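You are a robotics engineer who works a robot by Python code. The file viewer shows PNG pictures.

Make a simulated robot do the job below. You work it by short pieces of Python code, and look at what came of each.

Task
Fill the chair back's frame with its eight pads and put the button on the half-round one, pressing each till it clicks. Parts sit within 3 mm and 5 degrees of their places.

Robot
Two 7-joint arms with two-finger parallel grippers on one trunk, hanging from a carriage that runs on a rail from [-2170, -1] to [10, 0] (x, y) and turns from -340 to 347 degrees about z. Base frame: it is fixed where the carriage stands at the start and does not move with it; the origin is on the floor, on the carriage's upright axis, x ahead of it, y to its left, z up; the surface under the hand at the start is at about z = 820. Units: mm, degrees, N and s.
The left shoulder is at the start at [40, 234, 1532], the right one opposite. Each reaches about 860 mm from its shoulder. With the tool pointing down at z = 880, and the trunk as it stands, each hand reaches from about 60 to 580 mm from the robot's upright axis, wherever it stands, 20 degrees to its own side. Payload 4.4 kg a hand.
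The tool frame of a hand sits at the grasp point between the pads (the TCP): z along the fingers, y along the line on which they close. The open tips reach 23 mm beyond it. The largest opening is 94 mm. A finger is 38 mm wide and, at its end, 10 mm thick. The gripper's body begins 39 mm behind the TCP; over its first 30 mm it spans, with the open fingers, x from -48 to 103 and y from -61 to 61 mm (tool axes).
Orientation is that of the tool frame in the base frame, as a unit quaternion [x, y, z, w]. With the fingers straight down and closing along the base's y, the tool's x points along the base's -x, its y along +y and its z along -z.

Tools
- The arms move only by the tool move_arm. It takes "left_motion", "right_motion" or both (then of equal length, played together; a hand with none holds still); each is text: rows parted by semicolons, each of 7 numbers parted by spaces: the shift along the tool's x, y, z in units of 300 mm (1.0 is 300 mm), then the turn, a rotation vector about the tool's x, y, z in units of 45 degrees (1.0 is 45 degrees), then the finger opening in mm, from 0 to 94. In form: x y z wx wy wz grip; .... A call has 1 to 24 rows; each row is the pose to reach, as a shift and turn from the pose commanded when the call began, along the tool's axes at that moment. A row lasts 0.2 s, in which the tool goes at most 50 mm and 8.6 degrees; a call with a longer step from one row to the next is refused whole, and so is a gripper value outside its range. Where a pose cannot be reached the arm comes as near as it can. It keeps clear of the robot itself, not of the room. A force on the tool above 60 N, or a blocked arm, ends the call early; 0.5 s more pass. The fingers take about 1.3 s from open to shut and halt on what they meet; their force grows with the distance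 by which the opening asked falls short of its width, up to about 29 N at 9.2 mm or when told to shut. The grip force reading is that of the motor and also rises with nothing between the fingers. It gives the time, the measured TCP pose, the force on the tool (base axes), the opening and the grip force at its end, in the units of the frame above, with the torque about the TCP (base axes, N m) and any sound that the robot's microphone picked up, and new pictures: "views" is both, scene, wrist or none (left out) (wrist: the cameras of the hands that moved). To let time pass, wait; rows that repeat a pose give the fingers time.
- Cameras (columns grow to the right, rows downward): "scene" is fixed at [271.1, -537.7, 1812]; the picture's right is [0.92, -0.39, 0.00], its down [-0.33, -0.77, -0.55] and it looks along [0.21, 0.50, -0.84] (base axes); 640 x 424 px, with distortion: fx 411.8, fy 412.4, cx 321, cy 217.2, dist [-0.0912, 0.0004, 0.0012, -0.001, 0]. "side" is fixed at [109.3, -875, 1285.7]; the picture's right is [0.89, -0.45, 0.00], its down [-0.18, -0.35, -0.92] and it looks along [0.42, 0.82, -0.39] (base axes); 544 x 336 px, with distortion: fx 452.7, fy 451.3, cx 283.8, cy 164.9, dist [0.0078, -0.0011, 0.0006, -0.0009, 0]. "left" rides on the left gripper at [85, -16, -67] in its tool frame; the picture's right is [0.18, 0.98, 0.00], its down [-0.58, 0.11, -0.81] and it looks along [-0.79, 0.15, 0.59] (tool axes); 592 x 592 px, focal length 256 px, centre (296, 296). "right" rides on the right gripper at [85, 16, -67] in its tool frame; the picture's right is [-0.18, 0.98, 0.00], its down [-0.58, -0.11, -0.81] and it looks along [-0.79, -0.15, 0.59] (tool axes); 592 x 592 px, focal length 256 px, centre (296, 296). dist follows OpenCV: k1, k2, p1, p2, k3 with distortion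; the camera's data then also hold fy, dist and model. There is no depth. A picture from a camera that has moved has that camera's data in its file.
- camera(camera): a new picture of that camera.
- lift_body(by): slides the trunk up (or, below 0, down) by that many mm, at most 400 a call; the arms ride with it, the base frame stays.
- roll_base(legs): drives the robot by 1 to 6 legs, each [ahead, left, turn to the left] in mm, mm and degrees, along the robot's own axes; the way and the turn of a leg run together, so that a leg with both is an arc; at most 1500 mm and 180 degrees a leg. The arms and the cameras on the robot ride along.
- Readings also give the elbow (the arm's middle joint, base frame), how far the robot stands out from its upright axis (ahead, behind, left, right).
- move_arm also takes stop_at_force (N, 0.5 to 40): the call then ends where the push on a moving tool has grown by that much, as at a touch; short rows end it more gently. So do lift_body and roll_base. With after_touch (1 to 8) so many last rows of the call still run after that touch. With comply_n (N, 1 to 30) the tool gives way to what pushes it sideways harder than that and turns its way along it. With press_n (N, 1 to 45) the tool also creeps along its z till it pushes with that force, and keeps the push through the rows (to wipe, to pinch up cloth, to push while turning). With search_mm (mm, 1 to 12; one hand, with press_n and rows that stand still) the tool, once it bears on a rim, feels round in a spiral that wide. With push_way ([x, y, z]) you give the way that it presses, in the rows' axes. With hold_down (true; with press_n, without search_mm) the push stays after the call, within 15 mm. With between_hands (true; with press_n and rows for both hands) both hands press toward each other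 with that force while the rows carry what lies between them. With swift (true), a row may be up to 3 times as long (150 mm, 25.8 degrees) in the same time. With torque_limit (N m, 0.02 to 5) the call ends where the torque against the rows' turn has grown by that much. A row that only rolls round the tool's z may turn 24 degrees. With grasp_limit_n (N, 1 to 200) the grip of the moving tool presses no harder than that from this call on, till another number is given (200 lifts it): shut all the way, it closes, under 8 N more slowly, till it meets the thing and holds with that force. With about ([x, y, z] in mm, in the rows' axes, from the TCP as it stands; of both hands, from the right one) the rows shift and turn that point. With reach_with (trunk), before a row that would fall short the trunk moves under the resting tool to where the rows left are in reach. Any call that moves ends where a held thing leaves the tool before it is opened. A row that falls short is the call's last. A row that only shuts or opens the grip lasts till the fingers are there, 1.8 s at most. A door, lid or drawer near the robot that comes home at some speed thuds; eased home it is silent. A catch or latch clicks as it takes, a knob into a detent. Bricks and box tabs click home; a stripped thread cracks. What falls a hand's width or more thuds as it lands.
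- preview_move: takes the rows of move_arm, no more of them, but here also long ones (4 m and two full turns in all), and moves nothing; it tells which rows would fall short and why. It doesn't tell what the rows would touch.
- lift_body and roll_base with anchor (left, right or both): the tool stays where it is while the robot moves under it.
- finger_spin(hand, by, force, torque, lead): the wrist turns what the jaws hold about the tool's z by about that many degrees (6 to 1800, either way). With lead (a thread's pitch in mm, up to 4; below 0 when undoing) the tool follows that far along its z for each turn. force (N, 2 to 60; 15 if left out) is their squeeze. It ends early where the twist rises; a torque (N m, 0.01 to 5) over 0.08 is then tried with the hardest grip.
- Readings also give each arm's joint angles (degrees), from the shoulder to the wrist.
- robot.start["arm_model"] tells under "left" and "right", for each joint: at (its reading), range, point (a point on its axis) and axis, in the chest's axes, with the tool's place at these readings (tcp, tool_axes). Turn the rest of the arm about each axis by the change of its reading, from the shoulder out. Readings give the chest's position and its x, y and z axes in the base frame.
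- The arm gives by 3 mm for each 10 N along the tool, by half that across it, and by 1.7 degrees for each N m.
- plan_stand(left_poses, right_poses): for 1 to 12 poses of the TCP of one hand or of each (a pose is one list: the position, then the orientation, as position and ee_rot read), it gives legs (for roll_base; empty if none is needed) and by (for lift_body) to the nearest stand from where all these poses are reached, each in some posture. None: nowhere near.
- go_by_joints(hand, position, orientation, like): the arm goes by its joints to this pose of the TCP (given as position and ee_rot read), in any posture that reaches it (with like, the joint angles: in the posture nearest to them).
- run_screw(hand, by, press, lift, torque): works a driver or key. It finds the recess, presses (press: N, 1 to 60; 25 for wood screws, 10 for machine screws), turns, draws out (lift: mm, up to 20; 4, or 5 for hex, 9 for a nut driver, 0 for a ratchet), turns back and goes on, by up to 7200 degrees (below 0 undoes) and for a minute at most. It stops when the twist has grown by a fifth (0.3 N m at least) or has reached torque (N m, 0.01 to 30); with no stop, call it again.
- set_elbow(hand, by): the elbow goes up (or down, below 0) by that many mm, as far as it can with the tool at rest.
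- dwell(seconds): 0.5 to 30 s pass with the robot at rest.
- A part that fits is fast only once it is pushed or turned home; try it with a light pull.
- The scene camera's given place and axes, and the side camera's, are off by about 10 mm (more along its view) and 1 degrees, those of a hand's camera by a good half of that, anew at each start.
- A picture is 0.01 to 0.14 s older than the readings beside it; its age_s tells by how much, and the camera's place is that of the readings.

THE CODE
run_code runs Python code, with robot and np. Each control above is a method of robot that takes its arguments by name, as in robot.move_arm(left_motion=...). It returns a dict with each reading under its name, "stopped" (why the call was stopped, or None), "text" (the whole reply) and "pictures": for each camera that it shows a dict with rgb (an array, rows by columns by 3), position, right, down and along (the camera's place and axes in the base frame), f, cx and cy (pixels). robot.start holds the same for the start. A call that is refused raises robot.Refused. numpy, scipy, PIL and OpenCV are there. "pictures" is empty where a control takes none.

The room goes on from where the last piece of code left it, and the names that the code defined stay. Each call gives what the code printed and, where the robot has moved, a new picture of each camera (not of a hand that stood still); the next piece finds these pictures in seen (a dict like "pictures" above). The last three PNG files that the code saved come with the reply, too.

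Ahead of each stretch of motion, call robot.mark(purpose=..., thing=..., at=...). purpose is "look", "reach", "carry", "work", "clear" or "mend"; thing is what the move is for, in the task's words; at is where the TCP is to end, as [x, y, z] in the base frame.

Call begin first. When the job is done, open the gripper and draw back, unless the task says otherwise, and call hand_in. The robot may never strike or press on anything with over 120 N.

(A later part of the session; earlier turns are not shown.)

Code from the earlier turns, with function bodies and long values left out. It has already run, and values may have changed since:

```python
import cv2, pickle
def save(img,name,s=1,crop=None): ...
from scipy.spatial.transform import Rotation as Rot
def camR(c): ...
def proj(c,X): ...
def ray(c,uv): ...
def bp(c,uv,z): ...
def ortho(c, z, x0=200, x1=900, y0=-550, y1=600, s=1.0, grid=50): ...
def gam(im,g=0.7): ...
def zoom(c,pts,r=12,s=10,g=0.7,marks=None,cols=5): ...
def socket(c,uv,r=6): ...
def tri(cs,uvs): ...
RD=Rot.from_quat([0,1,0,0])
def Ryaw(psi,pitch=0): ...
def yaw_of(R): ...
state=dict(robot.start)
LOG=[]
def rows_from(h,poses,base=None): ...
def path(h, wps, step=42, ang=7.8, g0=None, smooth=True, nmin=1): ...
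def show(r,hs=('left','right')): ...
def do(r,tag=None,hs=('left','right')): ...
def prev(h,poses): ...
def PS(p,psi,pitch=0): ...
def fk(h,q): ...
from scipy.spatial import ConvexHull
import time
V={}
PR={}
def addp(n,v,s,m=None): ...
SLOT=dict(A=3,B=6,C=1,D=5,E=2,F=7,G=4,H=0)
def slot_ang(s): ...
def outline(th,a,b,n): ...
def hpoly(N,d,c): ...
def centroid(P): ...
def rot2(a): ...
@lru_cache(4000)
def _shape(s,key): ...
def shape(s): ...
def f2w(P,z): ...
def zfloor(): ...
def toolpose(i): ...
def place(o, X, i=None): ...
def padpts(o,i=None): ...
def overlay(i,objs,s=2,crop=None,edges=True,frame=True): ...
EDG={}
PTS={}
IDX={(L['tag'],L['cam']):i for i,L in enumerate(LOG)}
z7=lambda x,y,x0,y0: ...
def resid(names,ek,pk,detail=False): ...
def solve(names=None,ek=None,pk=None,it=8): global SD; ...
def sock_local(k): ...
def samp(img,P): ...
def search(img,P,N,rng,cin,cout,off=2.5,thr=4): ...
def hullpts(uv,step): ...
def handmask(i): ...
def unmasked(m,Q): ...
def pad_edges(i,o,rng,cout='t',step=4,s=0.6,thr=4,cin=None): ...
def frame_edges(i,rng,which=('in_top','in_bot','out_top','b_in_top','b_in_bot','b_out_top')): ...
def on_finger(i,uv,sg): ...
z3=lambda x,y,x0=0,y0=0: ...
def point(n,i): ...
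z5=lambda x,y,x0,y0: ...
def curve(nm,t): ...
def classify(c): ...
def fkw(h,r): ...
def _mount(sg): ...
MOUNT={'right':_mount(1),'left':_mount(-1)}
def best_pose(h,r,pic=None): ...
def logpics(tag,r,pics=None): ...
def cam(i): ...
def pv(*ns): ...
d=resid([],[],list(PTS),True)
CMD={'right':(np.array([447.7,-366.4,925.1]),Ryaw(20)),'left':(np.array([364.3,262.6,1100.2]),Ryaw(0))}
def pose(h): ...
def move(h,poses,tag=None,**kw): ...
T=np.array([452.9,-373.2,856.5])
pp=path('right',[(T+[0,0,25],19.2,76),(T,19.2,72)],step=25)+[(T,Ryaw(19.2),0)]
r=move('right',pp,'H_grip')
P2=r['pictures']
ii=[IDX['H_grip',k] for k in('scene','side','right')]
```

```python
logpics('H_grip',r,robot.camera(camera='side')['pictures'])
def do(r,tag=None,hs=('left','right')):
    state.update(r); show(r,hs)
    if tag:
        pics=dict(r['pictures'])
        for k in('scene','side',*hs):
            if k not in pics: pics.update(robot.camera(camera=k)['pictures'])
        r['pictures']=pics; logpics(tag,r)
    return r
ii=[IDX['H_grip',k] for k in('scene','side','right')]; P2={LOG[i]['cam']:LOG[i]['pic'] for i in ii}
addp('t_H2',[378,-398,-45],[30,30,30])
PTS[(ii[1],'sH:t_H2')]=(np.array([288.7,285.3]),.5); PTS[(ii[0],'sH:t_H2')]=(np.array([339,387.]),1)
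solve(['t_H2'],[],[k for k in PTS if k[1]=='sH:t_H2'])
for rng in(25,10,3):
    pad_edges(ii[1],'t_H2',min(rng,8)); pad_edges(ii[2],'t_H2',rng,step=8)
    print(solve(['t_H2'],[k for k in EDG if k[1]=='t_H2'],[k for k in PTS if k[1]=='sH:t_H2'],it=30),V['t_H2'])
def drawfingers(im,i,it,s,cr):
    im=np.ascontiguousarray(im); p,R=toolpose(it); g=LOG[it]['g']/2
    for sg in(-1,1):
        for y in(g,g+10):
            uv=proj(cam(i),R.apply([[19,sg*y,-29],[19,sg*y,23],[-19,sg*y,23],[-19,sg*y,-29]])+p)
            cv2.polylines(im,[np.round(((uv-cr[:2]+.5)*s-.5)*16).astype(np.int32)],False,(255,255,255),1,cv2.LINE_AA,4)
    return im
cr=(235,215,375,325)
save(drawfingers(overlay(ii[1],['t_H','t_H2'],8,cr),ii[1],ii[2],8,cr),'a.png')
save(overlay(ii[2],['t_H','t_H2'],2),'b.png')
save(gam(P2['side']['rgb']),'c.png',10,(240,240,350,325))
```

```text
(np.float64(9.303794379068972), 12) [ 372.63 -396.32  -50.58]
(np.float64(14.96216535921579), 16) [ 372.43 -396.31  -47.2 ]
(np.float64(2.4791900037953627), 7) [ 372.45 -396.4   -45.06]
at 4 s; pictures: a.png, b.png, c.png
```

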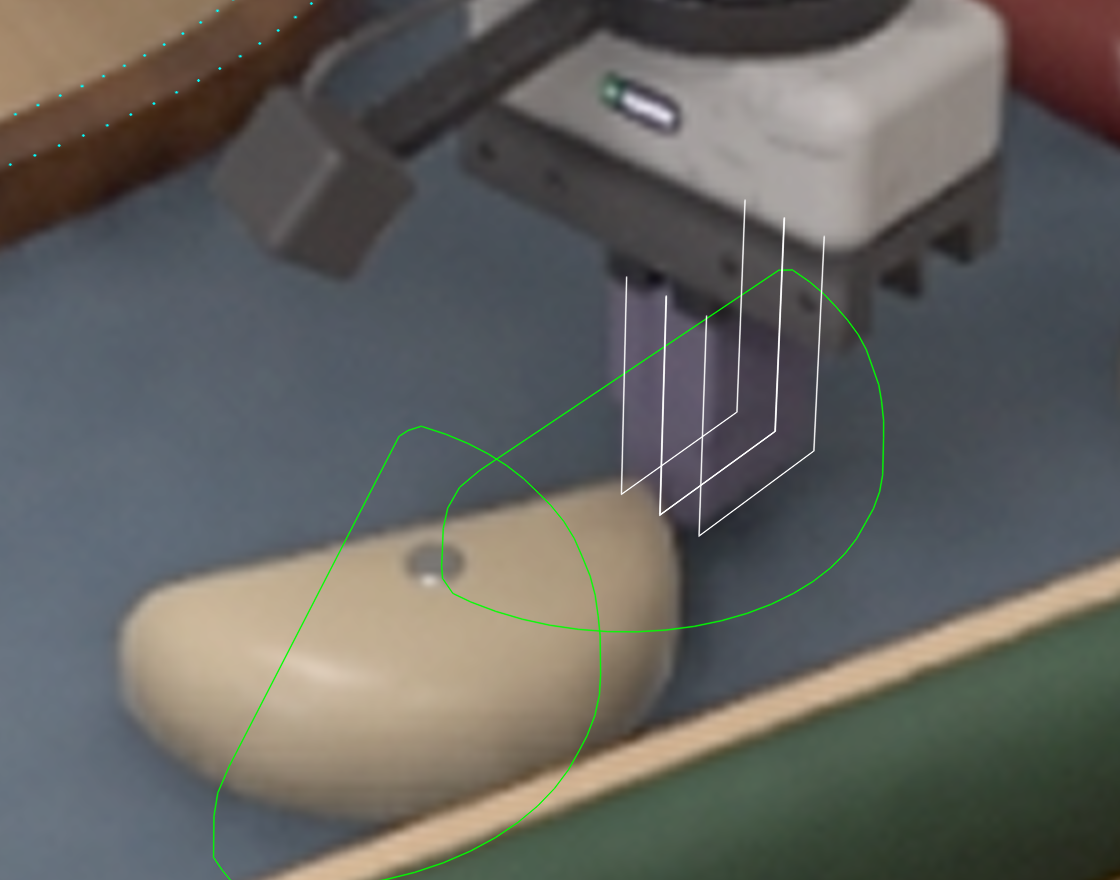

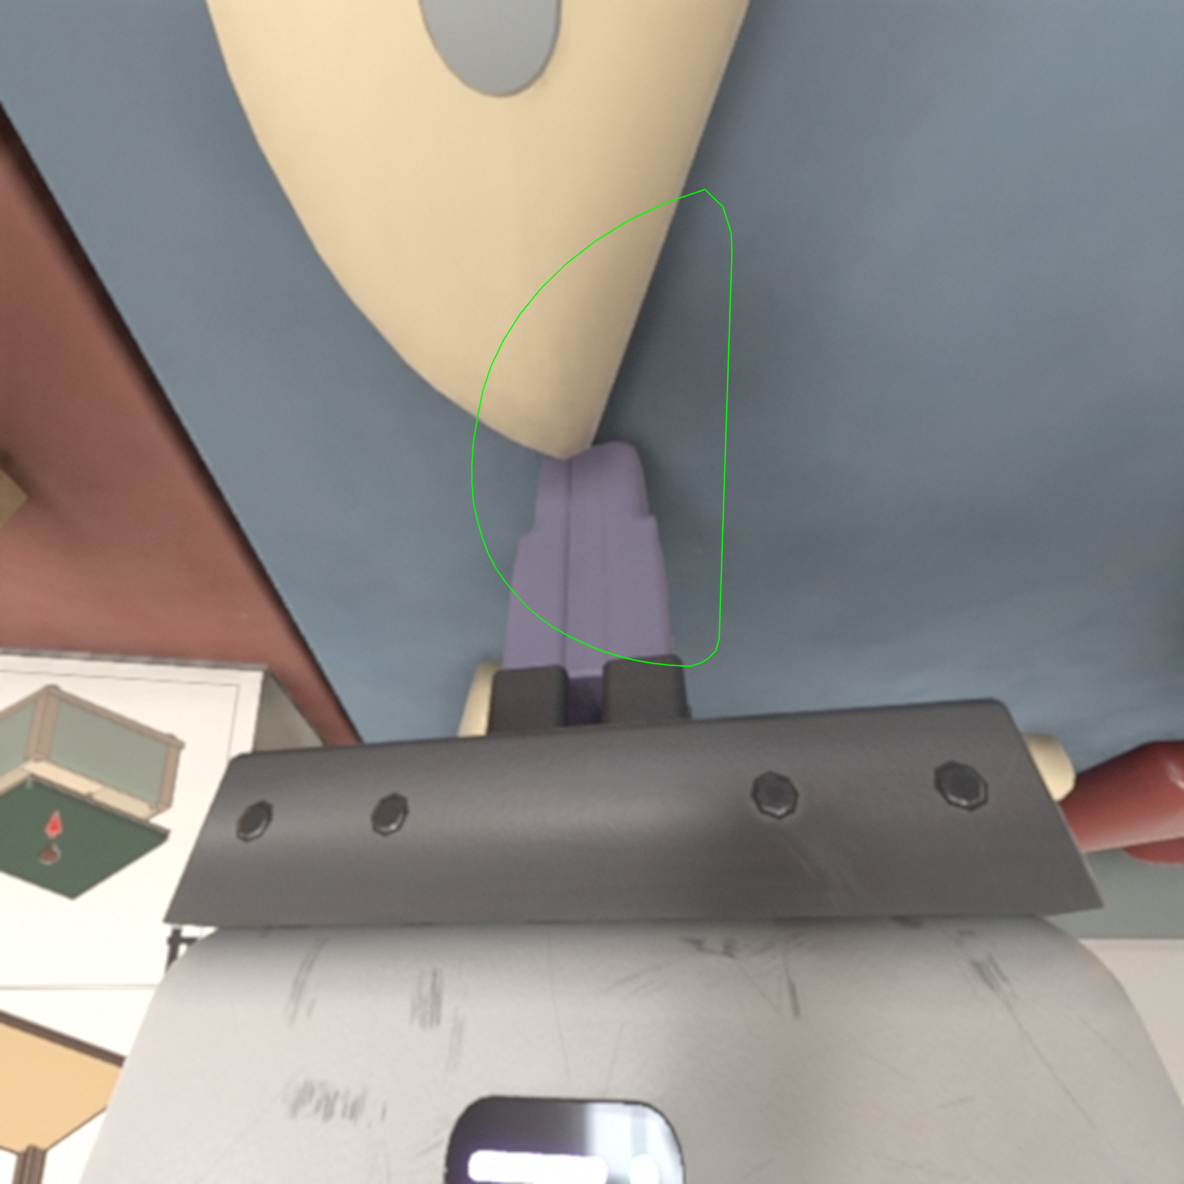

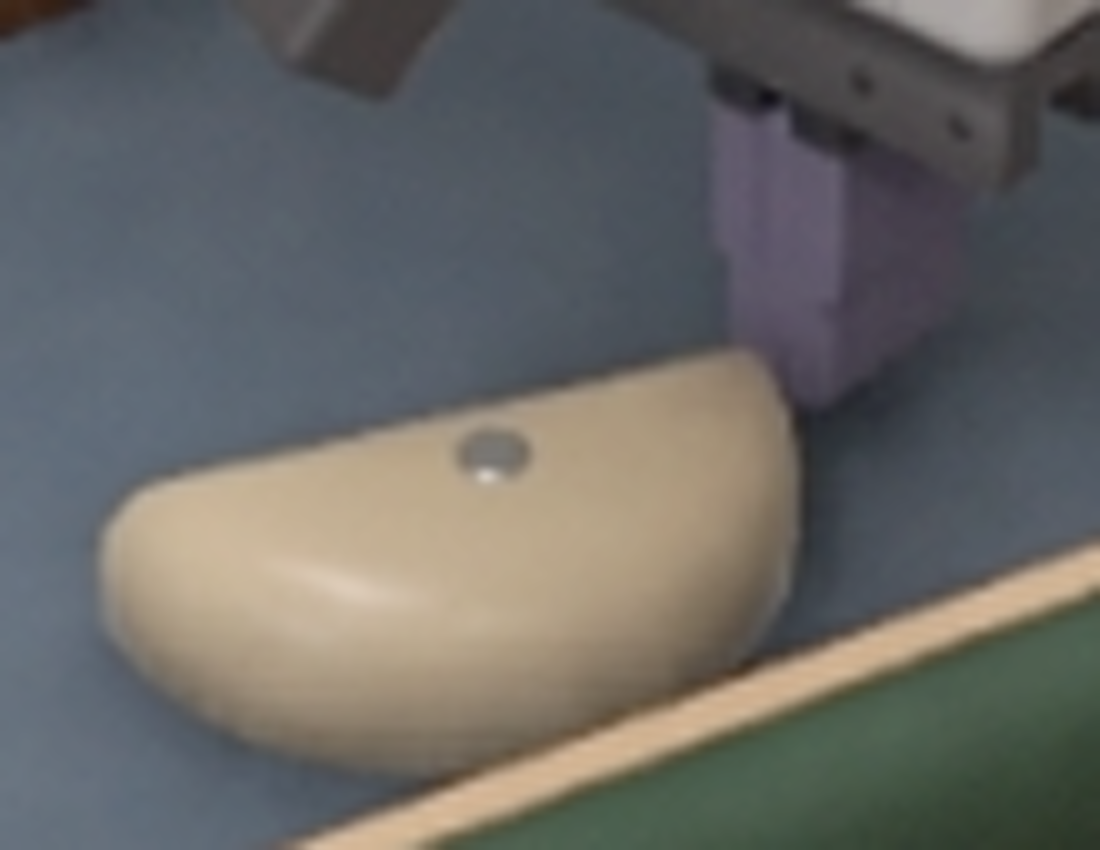

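```python
def vis_pts(c,X,dmin=15):
    d=(X-c['position'])@c['along']
    if d.min()>=dmin or d.max()<=dmin: return X
    h=ConvexHull(X); E=np.unique(np.sort(np.r_[h.simplices[:,[0,1]],h.simplices[:,[1,2]],h.simplices[:,[0,2]]],1),axis=0)
    E=E[(d[E[:,0]]>dmin)!=(d[E[:,1]]>dmin)]; t=(dmin-d[E[:,0]])/(d[E[:,1]]-d[E[:,0]])
    return np.r_[X[d>dmin],X[E[:,0]]+t[:,None]*(X[E[:,1]]-X[E[:,0]])]
def padpts(o,i=None):
    X=place(o,shape(SLOT[o[2]])[0],i)
    return vis_pts(cam(i),X) if i is not None and 'p' in LOG[i] else X
V['t_H2'][2]=-95
for rng in(25,10,3):
    pad_edges(ii[1],'t_H2',min(rng,8)); pad_edges(ii[2],'t_H2',rng,step=8)
    print(solve(['t_H2'],[k for k in EDG if k[1]=='t_H2'],[k for k in PTS if k[1]=='sH:t_H2'],it=30),V['t_H2'])
save(drawfingers(overlay(ii[1],['t_H2'],8,cr),ii[1],ii[2],8,cr),'a.png')
save(overlay(ii[2],['t_H2'],2),'b.png')
```

```text
(np.float64(94.46920675112742), 104) [ 374.78 -395.52  -94.13]
(np.float64(92.37421581513921), 102) [ 374.78 -395.52  -94.13]
(np.float64(55.60592766355171), 86) [ 375.36 -395.29  -93.91]
at 4 s; pictures: a.png, b.png
```

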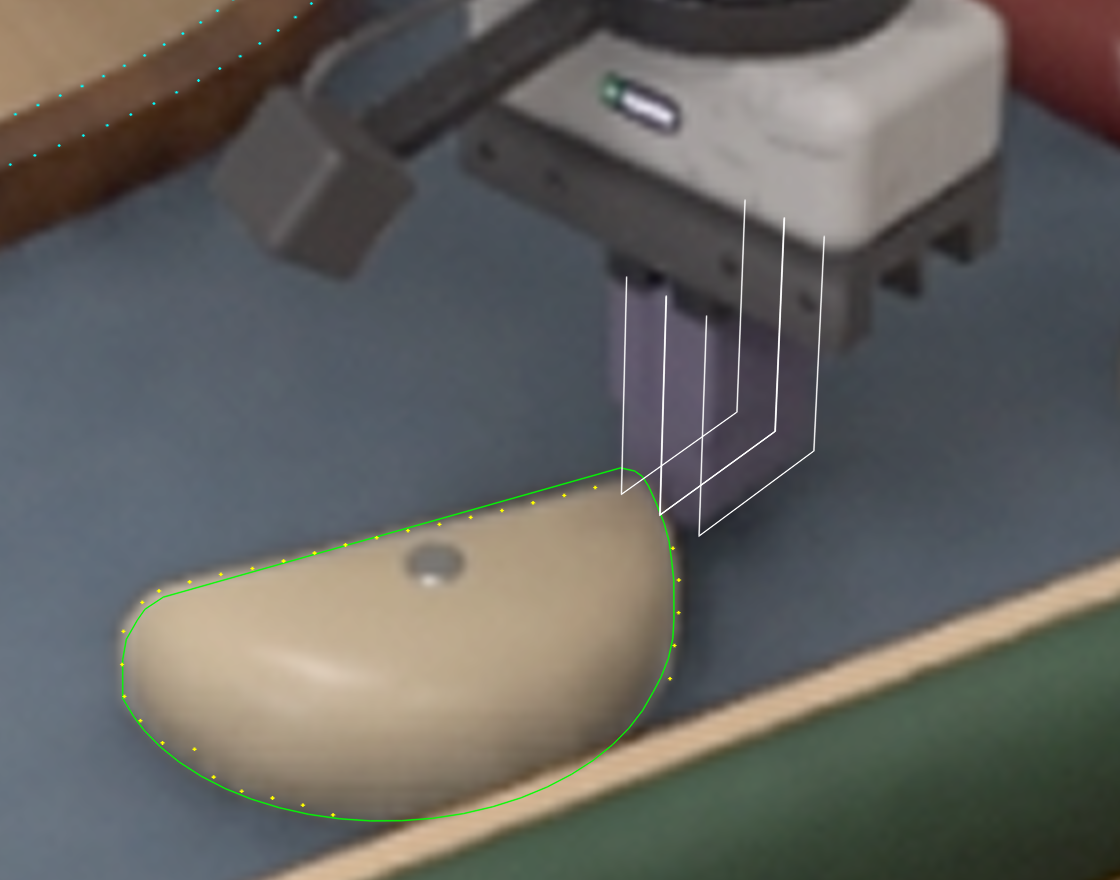

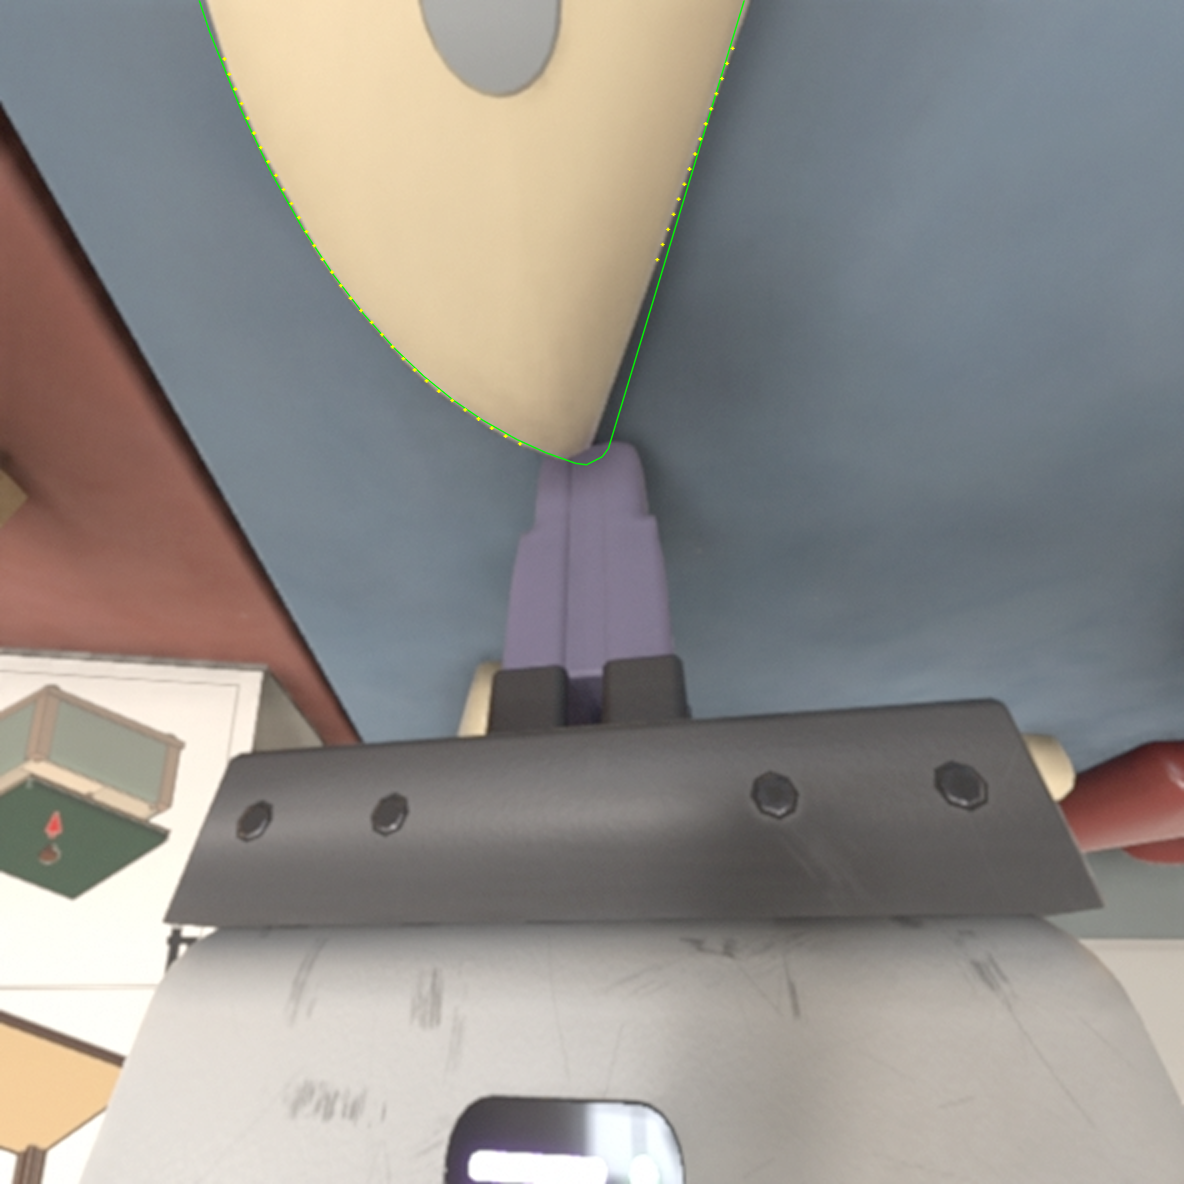

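```python
def resid(names,ek,pk,detail=False):
    cs={}; out=[]; det={}; ws=[]; rb=[]
    def C(i):
        if i not in cs: cs[i]=cam(i)
        return cs[i]
    for k in pk:
        uv,s=PTS[k]; e=proj(C(k[0]),point(k[1],k[0]))-uv; out.append(e/s); det[k]=e; ws.append(np.ones(2)); rb.append(np.full(2,3.))
    for k in ek:
        E=EDG[k]
        if 't' in E: e=((proj(C(k[0]),curve(k[1],E['t']))-E['uv'])*E['n']).sum(1)
        else: e=(proj(C(k[0]),padpts(k[1],k[0]))@E['n'].T).max(0)-(E['uv']*E['n']).sum(1)
        det[k]=e; out.append(e/E['s']); ws.append(np.full(len(e),E.get('w',1))); rb.append(np.ones(len(e)))
    if detail: return det
    for n in names: out.append((V[n]-PR[n][0])/PR[n][1]); ws.append(np.ones(len(V[n]))); rb.append(np.full(len(V[n]),1e3))
    return np.concatenate(out),np.concatenate(ws),np.concatenate(rb)
def solve(names=None,ek=None,pk=None,it=8,cs=1.):
    names=list(V) if names is None else names; ek=list(EDG) if ek is None else ek; pk=list(PTS) if pk is None else pk
    sz=np.cumsum([0]+[len(V[n]) for n in names])
    def setx(x):
        for j,n in enumerate(names): V[n]=x[sz[j]:sz[j+1]].copy()
    def f(x): setx(x); return resid(names,ek,pk)[0]
    x=np.concatenate([V[n] for n in names]); r0,w,c=resid(names,ek,pk); c=c*cs; lam=1e-5
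    cost=lambda r:(w*w*c*c*np.log1p((r/c)**2)).sum()
    off={}; o=0
    for k in pk: off['p',k]=np.arange(o,o+2); o+=2
    for k in ek: m=len(EDG[k]['uv']); off['e',k]=np.arange(o,o+m); o+=m
    def dep(n,k):
        if n.startswith('cam_'): return LOG[k[0]]['cam']==n[4:] or (k[1][:2]=='h_')
        if n[0]=='v' and n[1:].isdigit(): return k[0]==int(n[1:])
        if n[1:2]=='_' and n[0] in 'tfhw': return k[1].split(':')[-1]==n
        if n[:2]=='p_': return k[1]==n[2:]
        return True
    sub={n:([k for k in ek if dep(n,k)],[k for k in pk if dep(n,k)]) for n in names}
    for _ in range(it):
        setx(x); J=np.zeros((len(r0),len(x)))
        for j,n in enumerate(names):
            e2,p2=sub[n]
            for a in range(len(V[n])):
                J[o+sz[j]+a,sz[j]+a]=1/PR[n][1][a]
                if not(e2 or p2): continue
                rows=np.concatenate([off['p',k] for k in p2]+[off['e',k] for k in e2])
                V[n][a]+=1e-3; J[rows,sz[j]+a]=(resid([],e2,p2)[0]-r0[rows])/1e-3; V[n][a]-=1e-3
        W=w*w/(1+(r0/c)**2); Hs=J.T@(J*W[:,None])
        for _ in range(8):
            dx=-np.linalg.solve(Hs+lam*np.diag(np.diag(Hs)),J.T@(W*r0))
            try: r1=f(x+dx)
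            except Exception: r1=r0*10
            if cost(r1)<cost(r0): lam=max(lam/10,1e-8); break
            lam*=10
        else: break
        imp=cost(r0)-cost(r1); x=x+dx; r0=r1
        if imp<0.01: break
    setx(x); sd=np.sqrt(np.diag(np.linalg.inv(Hs)))
    SD.update({n:sd[sz[j]:sz[j+1]] for j,n in enumerate(names)})
    return round(cost(r0),1),len(r0)
def vis_pts(c,X,dmin=None):
    # keep the part of the hull inside a generous view cone
    p=(X-c['position'])@camR(c).T; k=(p[:,2]>5)&(np.abs(p[:,:2]).max(1)<2.2*p[:,2])
    if k.all() or k.sum()<4: return X
    h=ConvexHull(X); E=np.unique(np.sort(np.r_[h.simplices[:,[0,1]],h.simplices[:,[1,2]],h.simplices[:,[0,2]]],1),axis=0)
    E=E[k[E[:,0]]!=k[E[:,1]]]; E=np.where(k[E[:,:1]],E,E[:,::-1])
    D=np.stack([2.2*p[:,2]-s*p[:,a] for a in(0,1) for s in(1,-1)],1); a,b=D[E[:,0]],D[E[:,1]]
    t=np.where(b<0,a/(a-b+1e-12),1).min(1)
    return np.r_[X[k],X[E[:,0]]+t[:,None]*(X[E[:,1]]-X[E[:,0]])]
V['t_H2'][2]=-99
for rng in(12,5,3):
    pad_edges(ii[1],'t_H2',min(rng,8)); pad_edges(ii[2],'t_H2',rng,step=8)
    print(solve(['t_H2'],[k for k in EDG if k[1]=='t_H2'],[k for k in PTS if k[1]=='sH:t_H2'],it=30,cs=rng/3),V['t_H2'])
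save(overlay(ii[2],['t_H2'],1),'b.png')
v=V['t_H2']; psi=v[2]+90; T=np.r_[v[:2]+rot2(v[2])@[4.2,0],854.5]; print(T,psi)
if -110<v[2]<-90:
    robot.mark(purpose='mend',thing='half-round pad',at=T.round().tolist())
    p0=CMD['right'][0]
    pp=path('right',[(p0+[2,0,36],15,60),(T+[0,0,38],psi,86),(T+[0,0,20],psi,86),(T,psi,80)],step=24)
    r=move('right',pp,'H_around')
```

```text
(np.float64(62.1), 101) [ 374.04 -394.65  -98.67]
(np.float64(51.1), 105) [ 374.04 -394.65  -98.67]
(np.float64(36.6), 104) [ 374.04 -394.65  -98.67]
[ 373.41 -398.8   854.5 ] -8.667362042579285
t 6.1 stopped: None | chest z 1532.1 base [0.1, 2.1, 0.1]
  right [371.9, -398.2, 855.6] yaw -8.49 z [-0.  0.] F [1.1, 0.1, 0.6] T [0.01, -0.01, -0.04] grip 80.3 0.0 q [16.0, 39.1, -53.8, 61.1, 49.7, -49.8, 26.9] elbow [141.0, -449.9, 1241.5]
   right joints allow a turn about the tool's z of : [240.0, -210.0]
   best [ 373.04 -398.17  855.34] yaw -8.42 err [-0.37  0.62  0.84] [0.13 0.13 0.25]
at 6 s; pictures: scene, right, side, b.png
```

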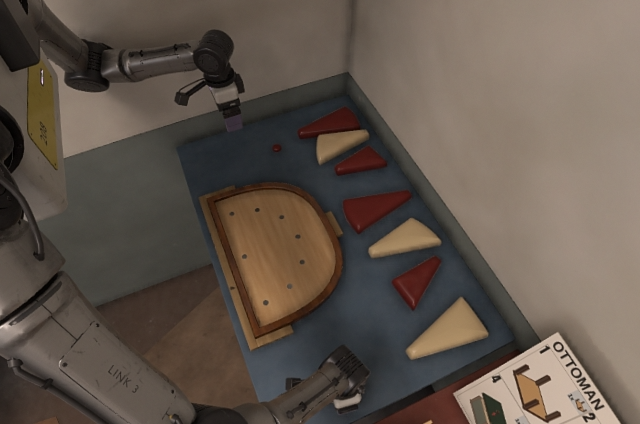

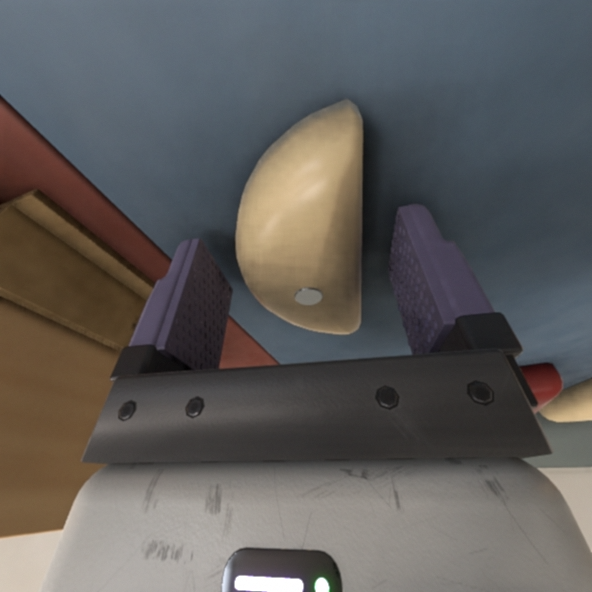

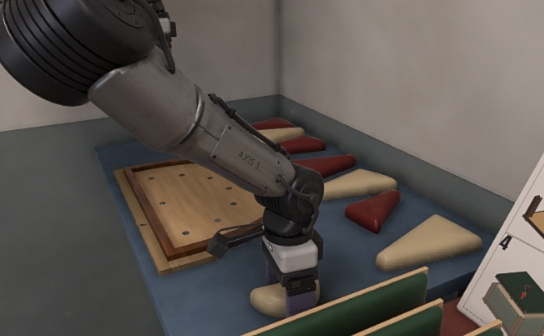

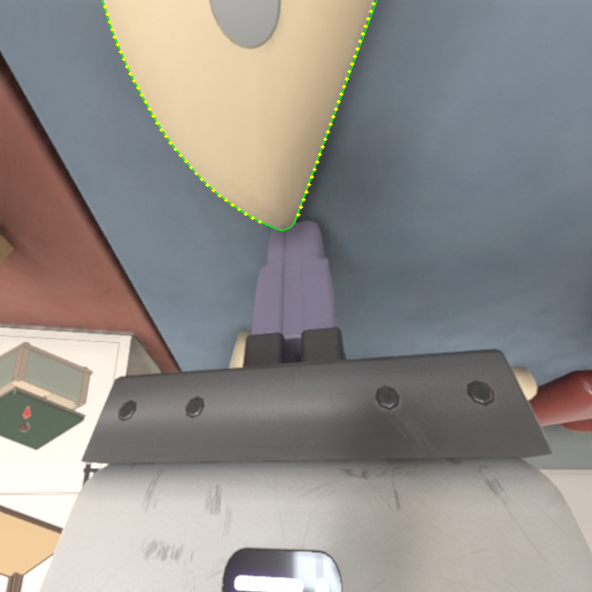

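```python
iA=IDX['H_around','right']
pad_edges(iA,'t_H2',5); PTS[(iA,'sH:t_H2')]=(socket(LOG[iA]['pic'],(308,296),18),0.5)
t=time.time(); print(solve(),time.time()-t); pv('cam_right','frame','zt','hf','hr','H','prof','rh','gap','t_H2')
save(overlay(iA,['t_H2'],3,(170,80,470,360)),'a.png')
robot.mark(purpose='reach',thing='half-round pad',at=T.round().tolist())
r=move('right',[(CMD['right'][0],CMD['right'][1],49)],'H_grip2')
```

```text
(np.float64(409.6), 2319) 8.327228546142578
cam_right [-2.37 -2.73  2.56  0.22  0.01 -0.17] [0.18 0.39 0.99 0.09 0.08 0.06]
frame [254.97   4.76  -0.02] [1.04 0.4  0.07]
zt [821.69] [0.87]
hf [10.94] [0.47]
hr [10.42] [0.36]
H [33.1] [0.43]
prof [ 1.39 -0.23  0.5   0.    0.62  2.3   5.09  9.54 18.12] [0.33 0.12 2.   0.01 0.14 0.15 0.18 0.38 1.85]
rh [57.48] [0.76]
gap [1.55 0.68 1.62 1.36] [0.25 0.22 0.78 0.79]
t_H2 [ 374.12 -394.8   -98.44] [0.75 0.34 0.16]
t 7.5 stopped: None | chest z 1532.1 base [0.1, 2.1, 0.1]
  right [371.9, -398.5, 855.7] yaw -8.49 z [-0.  0.] F [0.6, 0.1, -0.4] T [0.0, 0.02, 0.01] grip 55.1 17.1 q [16.0, 39.1, -53.8, 61.1, 49.7, -49.8, 26.9] elbow [141.0, -449.9, 1241.5]
   left_mean force : [-0.14, 0.34, -0.1]
   right_mean force : [0.01, 0.1, 0.0]
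   right joints allow a turn about the tool's z of : [240.0, -210.0]
   best [ 373.04 -398.43  855.43] yaw -8.42 err [-0.36  0.37  0.93] [0.12 0.13 0.25]
at 8 s; pictures: scene, right, side, a.png
```

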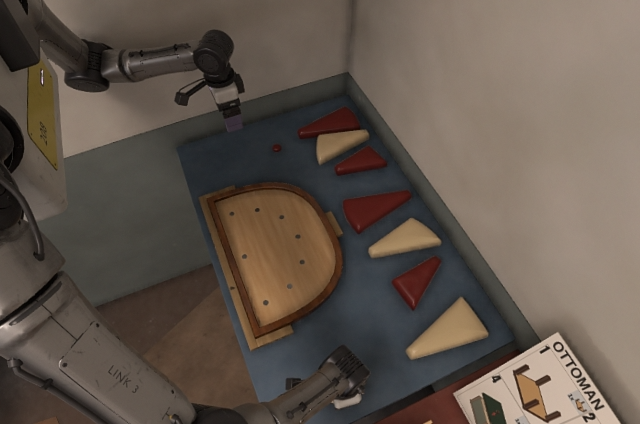

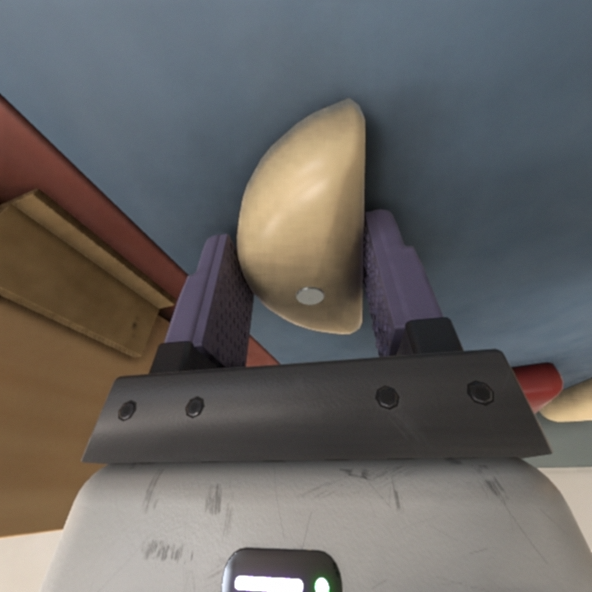

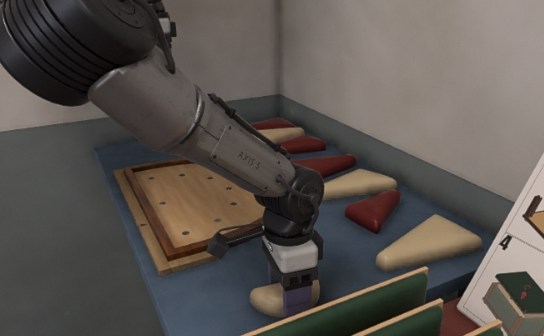

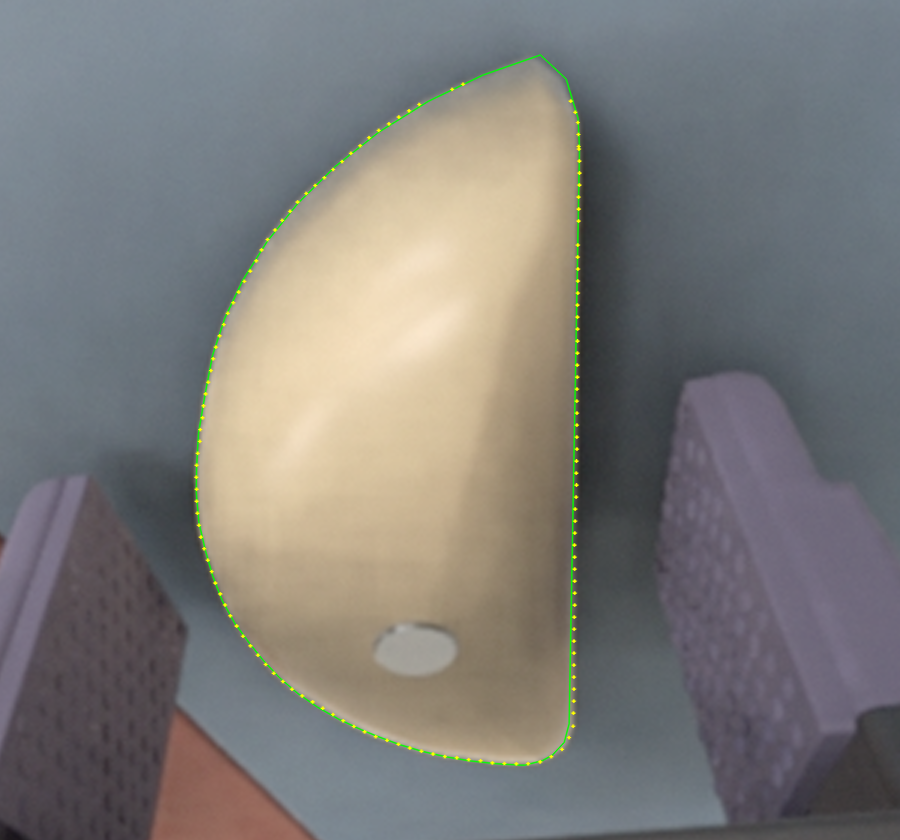

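```python
robot.mark(purpose='carry',thing='half-round pad',at=[284,5,866])
p0=CMD['right'][0]
pp=path('right',[(p0+[0,0,20],psi,49),(p0+[-5,25,70],psi+5,49),((290,-30,925),82,49),((285,4.8,895),90,49)],step=36,ang=7.5)
prev('right',pp)
r=move('right',pp,'H_over')
```

```text
every row is in reach
t 11.0 stopped: None | chest z 1532.4 base [0.1, 2.1, 0.1]
  right [283.7, 6.4, 897.2] yaw 90.16 z [ 0. -0.] F [0.2, -0.2, 0.3] T [0.02, 0.0, 0.01] grip 54.8 16.8 q [26.4, 11.5, -88.7, 77.7, 28.5, -69.6, -12.4] elbow [205.2, -278.8, 1199.8]
   right joints allow a turn about the tool's z of : [200.0, -200.0]
   best [284.16   5.79 897.11] yaw 90.13 err [-0.84  0.99  2.11] [-0.2  -0.1   0.13]
at 11 s; pictures: scene, right, side
```

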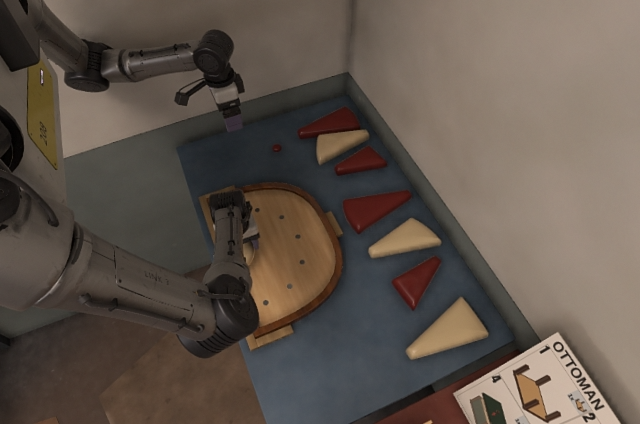

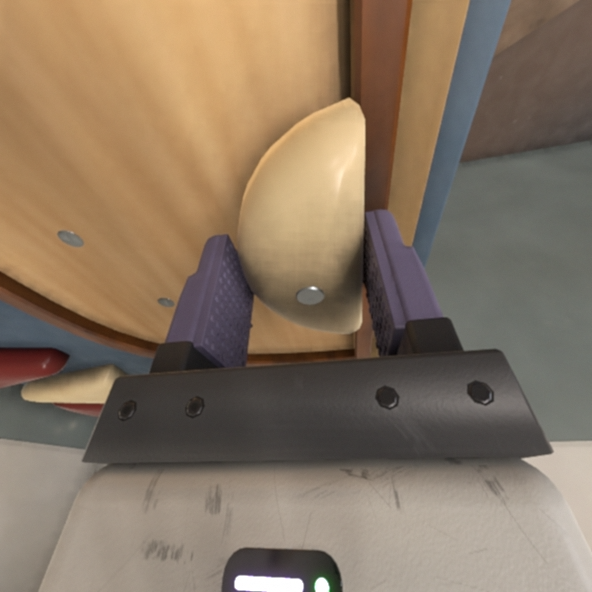

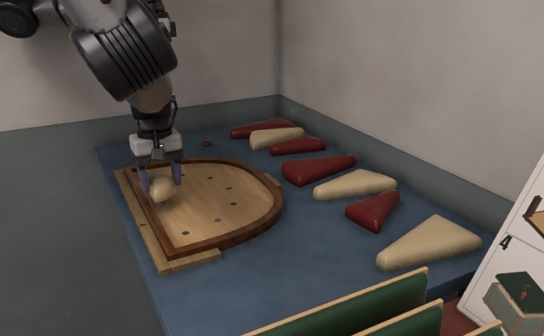

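```python
iG=IDX['H_grip2','right']; iO=IDX['H_over','right']
def add_inhand(name,tname,i):
    p,R=toolpose(i); Rh=R*RD.inv(); v=V[tname]
    t=Rh.inv().apply(np.r_[v[:2],V['zt'][0]]-p); e=(Rh.inv()*Rot.from_euler('z',v[2],degrees=True)).as_euler('ZYX',degrees=True)
    addp(name,np.r_[t,e],[5,5,.7,5,.7,1.])
add_inhand('h_H','t_H2',iG)
pad_edges(iG,'h_H',5)
for i in(iG,iO): PTS[(i,'sH:h_H')]=(socket(LOG[i]['pic'],(310,296),18),0.5); print(PTS[(i,'sH:h_H')])
def add_sockets(i,ks,sig=0.4):
    c=cam(i)
    for k in ks:
        X=point('s%d'%k,i); uv=proj(c,X); a=np.linspace(0,6.28,20)
        rr=int(np.abs(proj(c,X+7*np.c_[np.cos(a),np.sin(a),0*a])-uv).max()+3)
        m=socket(c,uv,rr); PTS[(i,'s%d'%k)]=(m,sig); print('sock',k,uv,m)
add_sockets(iO,[3]); PTS[(iO,'s2')]=(np.array([165.7,301.8]),.6)
frame_edges(iO,6)
print(solve()); frame_edges(iO,3); pad_edges(iG,'h_H',3); print(solve())
pv('cam_right','frame','zt','hf','hr','bo','rimw','out','sock','gap','rh','sHx','h_H',f'v{iO}')
save(overlay(iO,['h_H'],3,(0,0,500,380)),'a.png')
```

```text
(array([309.54, 295.35]), 0.5)
(array([309.8 , 295.29]), 0.5)
sock 3 [167.78 302.2 ] [174.1 306. ]
(np.float64(590.7), 2485)
(np.float64(580.4), 2480)
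cam_right [-2.36 -2.71  2.4   0.19  0.02 -0.22] [0.17 0.35 0.65 0.08 0.08 0.06]
frame [255.1    5.08  -0.04] [0.88 0.39 0.07]
zt [821.34] [0.57]
hf [11.6] [0.44]
hr [10.3] [0.36]
bo [0.78] [0.7]
rimw [18.35] [0.26]
out [200.66 256.2    2.89] [0.32 0.72 0.01]
sock [ 1.52 -0.25  1.71 -0.48 -1.71 -0.05 -4.28 -0.11] [0.75 0.42 0.44 0.7  0.39 0.55 0.38 0.36]
gap [1.59 0.76 1.36 1.47] [0.25 0.21 0.78 0.78]
rh [57.18] [0.75]
sHx [1.] [0.13]
h_H [  0.07   4.47 -33.53 -89.49   0.07  -0.25] [0.5  0.16 0.52 0.12 0.39 0.31]
v16 [-0.05 -0.46 -0.38  0.02  0.11 -0.07] [0.47 0.47 0.39 0.09 0.08 0.1 ]
at 11 s; pictures: a.png
```

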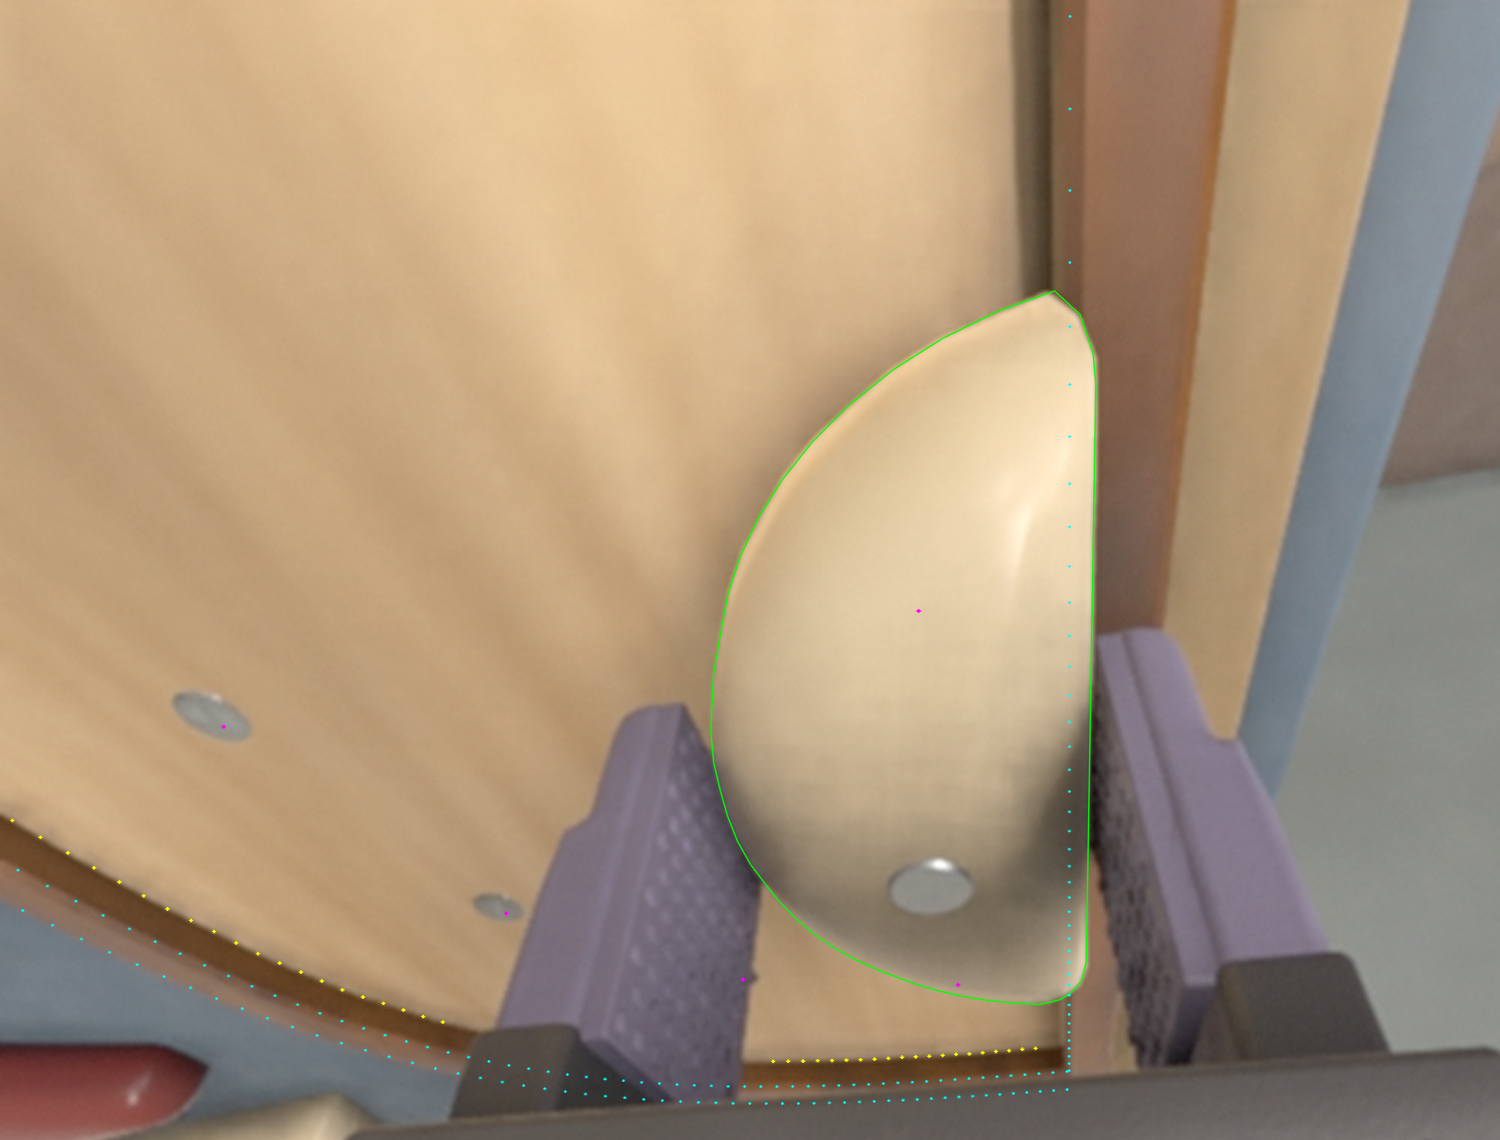

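```python
PTS.pop((iO,'s2')); PTS[(iO,'s3')]=(np.array([165.4,301.8]),.5); PTS[(iO,'s4')]=(socket(LOG[iO]['pic'],(70,238),17),.5)
def line_obs(i,nm,a,b,n=10,s=0.7):
    c=cam(i); uv=np.linspace(a,b,n); t=np.linspace(-200,200,801); P=proj(c,curve(nm,t))
    j=np.linalg.norm(P[None]-uv[:,None],axis=2).argmin(1); d=np.array(b)-a; N=np.array([d[1],-d[0]])/np.linalg.norm(d)
    EDG[(i,nm)]=dict(uv=uv,n=np.tile(N,(n,1)),t=t[j],s=s,w=0.7)
line_obs(iO,'b_in_bot',z3(1050,5),z3(1057,1030)); line_obs(iO,'b_in_top',z3(1087,5),z3(1084,300),5); line_obs(iO,'b_out_top',z3(1233,5),z3(1166,620))
for i,L in enumerate(LOG):
    if f'v{i}' in V: PR[f'v{i}'][1][:]=[1.3,1.3,1.3,.2,.2,.2]
print(solve(cs=4)); print(solve(it=15))
pv('cam_right','frame','zt','hf','hr','bo','rimw','out','sock','gap','rh','sHx','h_H',*[n for n in V if n[0]=='v'])
d=resid([],list(EDG),list(PTS),True)
for k in d:
    if k[0]==iO: print(k,d[k])
save(overlay(iO,['h_H'],3,(0,0,500,380)),'a.png')
iSd=IDX['H_over','side']; cr=(110,120,220,230)
save(drawfingers(overlay(iSd,[],8,cr),iSd,iO,8,cr),'b.png')
```

```text
(np.float64(772.9), 2505)
(np.float64(435.2), 2505)
cam_right [-2.5  -2.67  3.09  0.18 -0.06 -0.17] [0.25 0.38 0.77 0.11 0.12 0.07]
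frame [255.29   4.69  -0.03] [1.07 0.76 0.11]
zt [820.83] [0.79]
hf [11.45] [0.48]
hr [10.62] [0.36]
bo [0.66] [0.7]
rimw [17.66] [0.22]
out [200.83 256.5    2.88] [0.5  0.86 0.01]
sock [ 1.94 -0.28  1.49 -0.88 -1.79 -0.33 -4.31 -0.43] [0.76 0.42 0.45 0.7  0.4  0.55 0.39 0.34]
gap [1.52 0.68 1.65 1.5 ] [0.24 0.21 0.78 0.79]
rh [57.48] [0.76]
sHx [1.] [0.13]
h_H [  0.57   4.44 -33.79 -89.36   0.21  -0.3 ] [0.59 0.15 0.55 0.16 0.36 0.31]
v1 [ 0.02  1.   -0.56 -0.17 -0.05 -0.06] [0.67 0.75 0.66 0.1  0.13 0.11]
v2 [ 0.47 -0.31  0.54 -0.12 -0.13 -0.03] [0.96 1.06 0.89 0.12 0.16 0.15]
v5 [ 0.44  0.28 -0.23 -0.03  0.11 -0.04] [0.71 0.75 0.62 0.15 0.14 0.12]
v7 [-0.23 -0.51  0.32  0.    0.01  0.01] [0.74 0.74 0.73 0.2  0.2  0.19]
v10 [ 0.24 -0.53 -0.36  0.02 -0.04 -0.07] [0.72 0.76 0.6  0.19 0.18 0.19]
v13 [ 0.  0.  0. -0. -0. -0.] [1.3 1.3 1.3 0.2 0.2 0.2]
v16 [-1.    0.36  0.12 -0.25  0.08  0.15] [0.78 0.84 0.7  0.14 0.13 0.14]
(16, 'sH:h_H') [ 0.06 -0.08]
(16, 's3') [-0.34  0.42]
(16, 's4') [-0.04  0.33]
(16, 'in_bot') [ 0.48  0.48  0.3   0.24  0.18  0.25  0.29  0.03 -0.14 -0.02  0.09 -0.01 -0.1  -0.01  0.22  0.12 -0.15 -0.12  0.06  0.04  0.06  0.05  0.07  0.01  0.11  0.16
  0.17  0.22  0.17  0.05  0.14  0.23  0.23  0.17  0.31  0.24  0.17  0.21  0.1   0.12]
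(16, 'b_in_bot') [-0.73 -0.57 -0.41 -0.25 -0.09  0.07  0.23  0.39  0.55  0.71]
(16, 'b_in_top') [-8.83 -8.5  -8.22 -7.91 -7.59]
(16, 'b_out_top') [ 1.69  1.43  1.18  0.93  0.68  0.43  0.18 -0.06 -0.31 -0.56]
at 11 s; pictures: a.png, b.png
```

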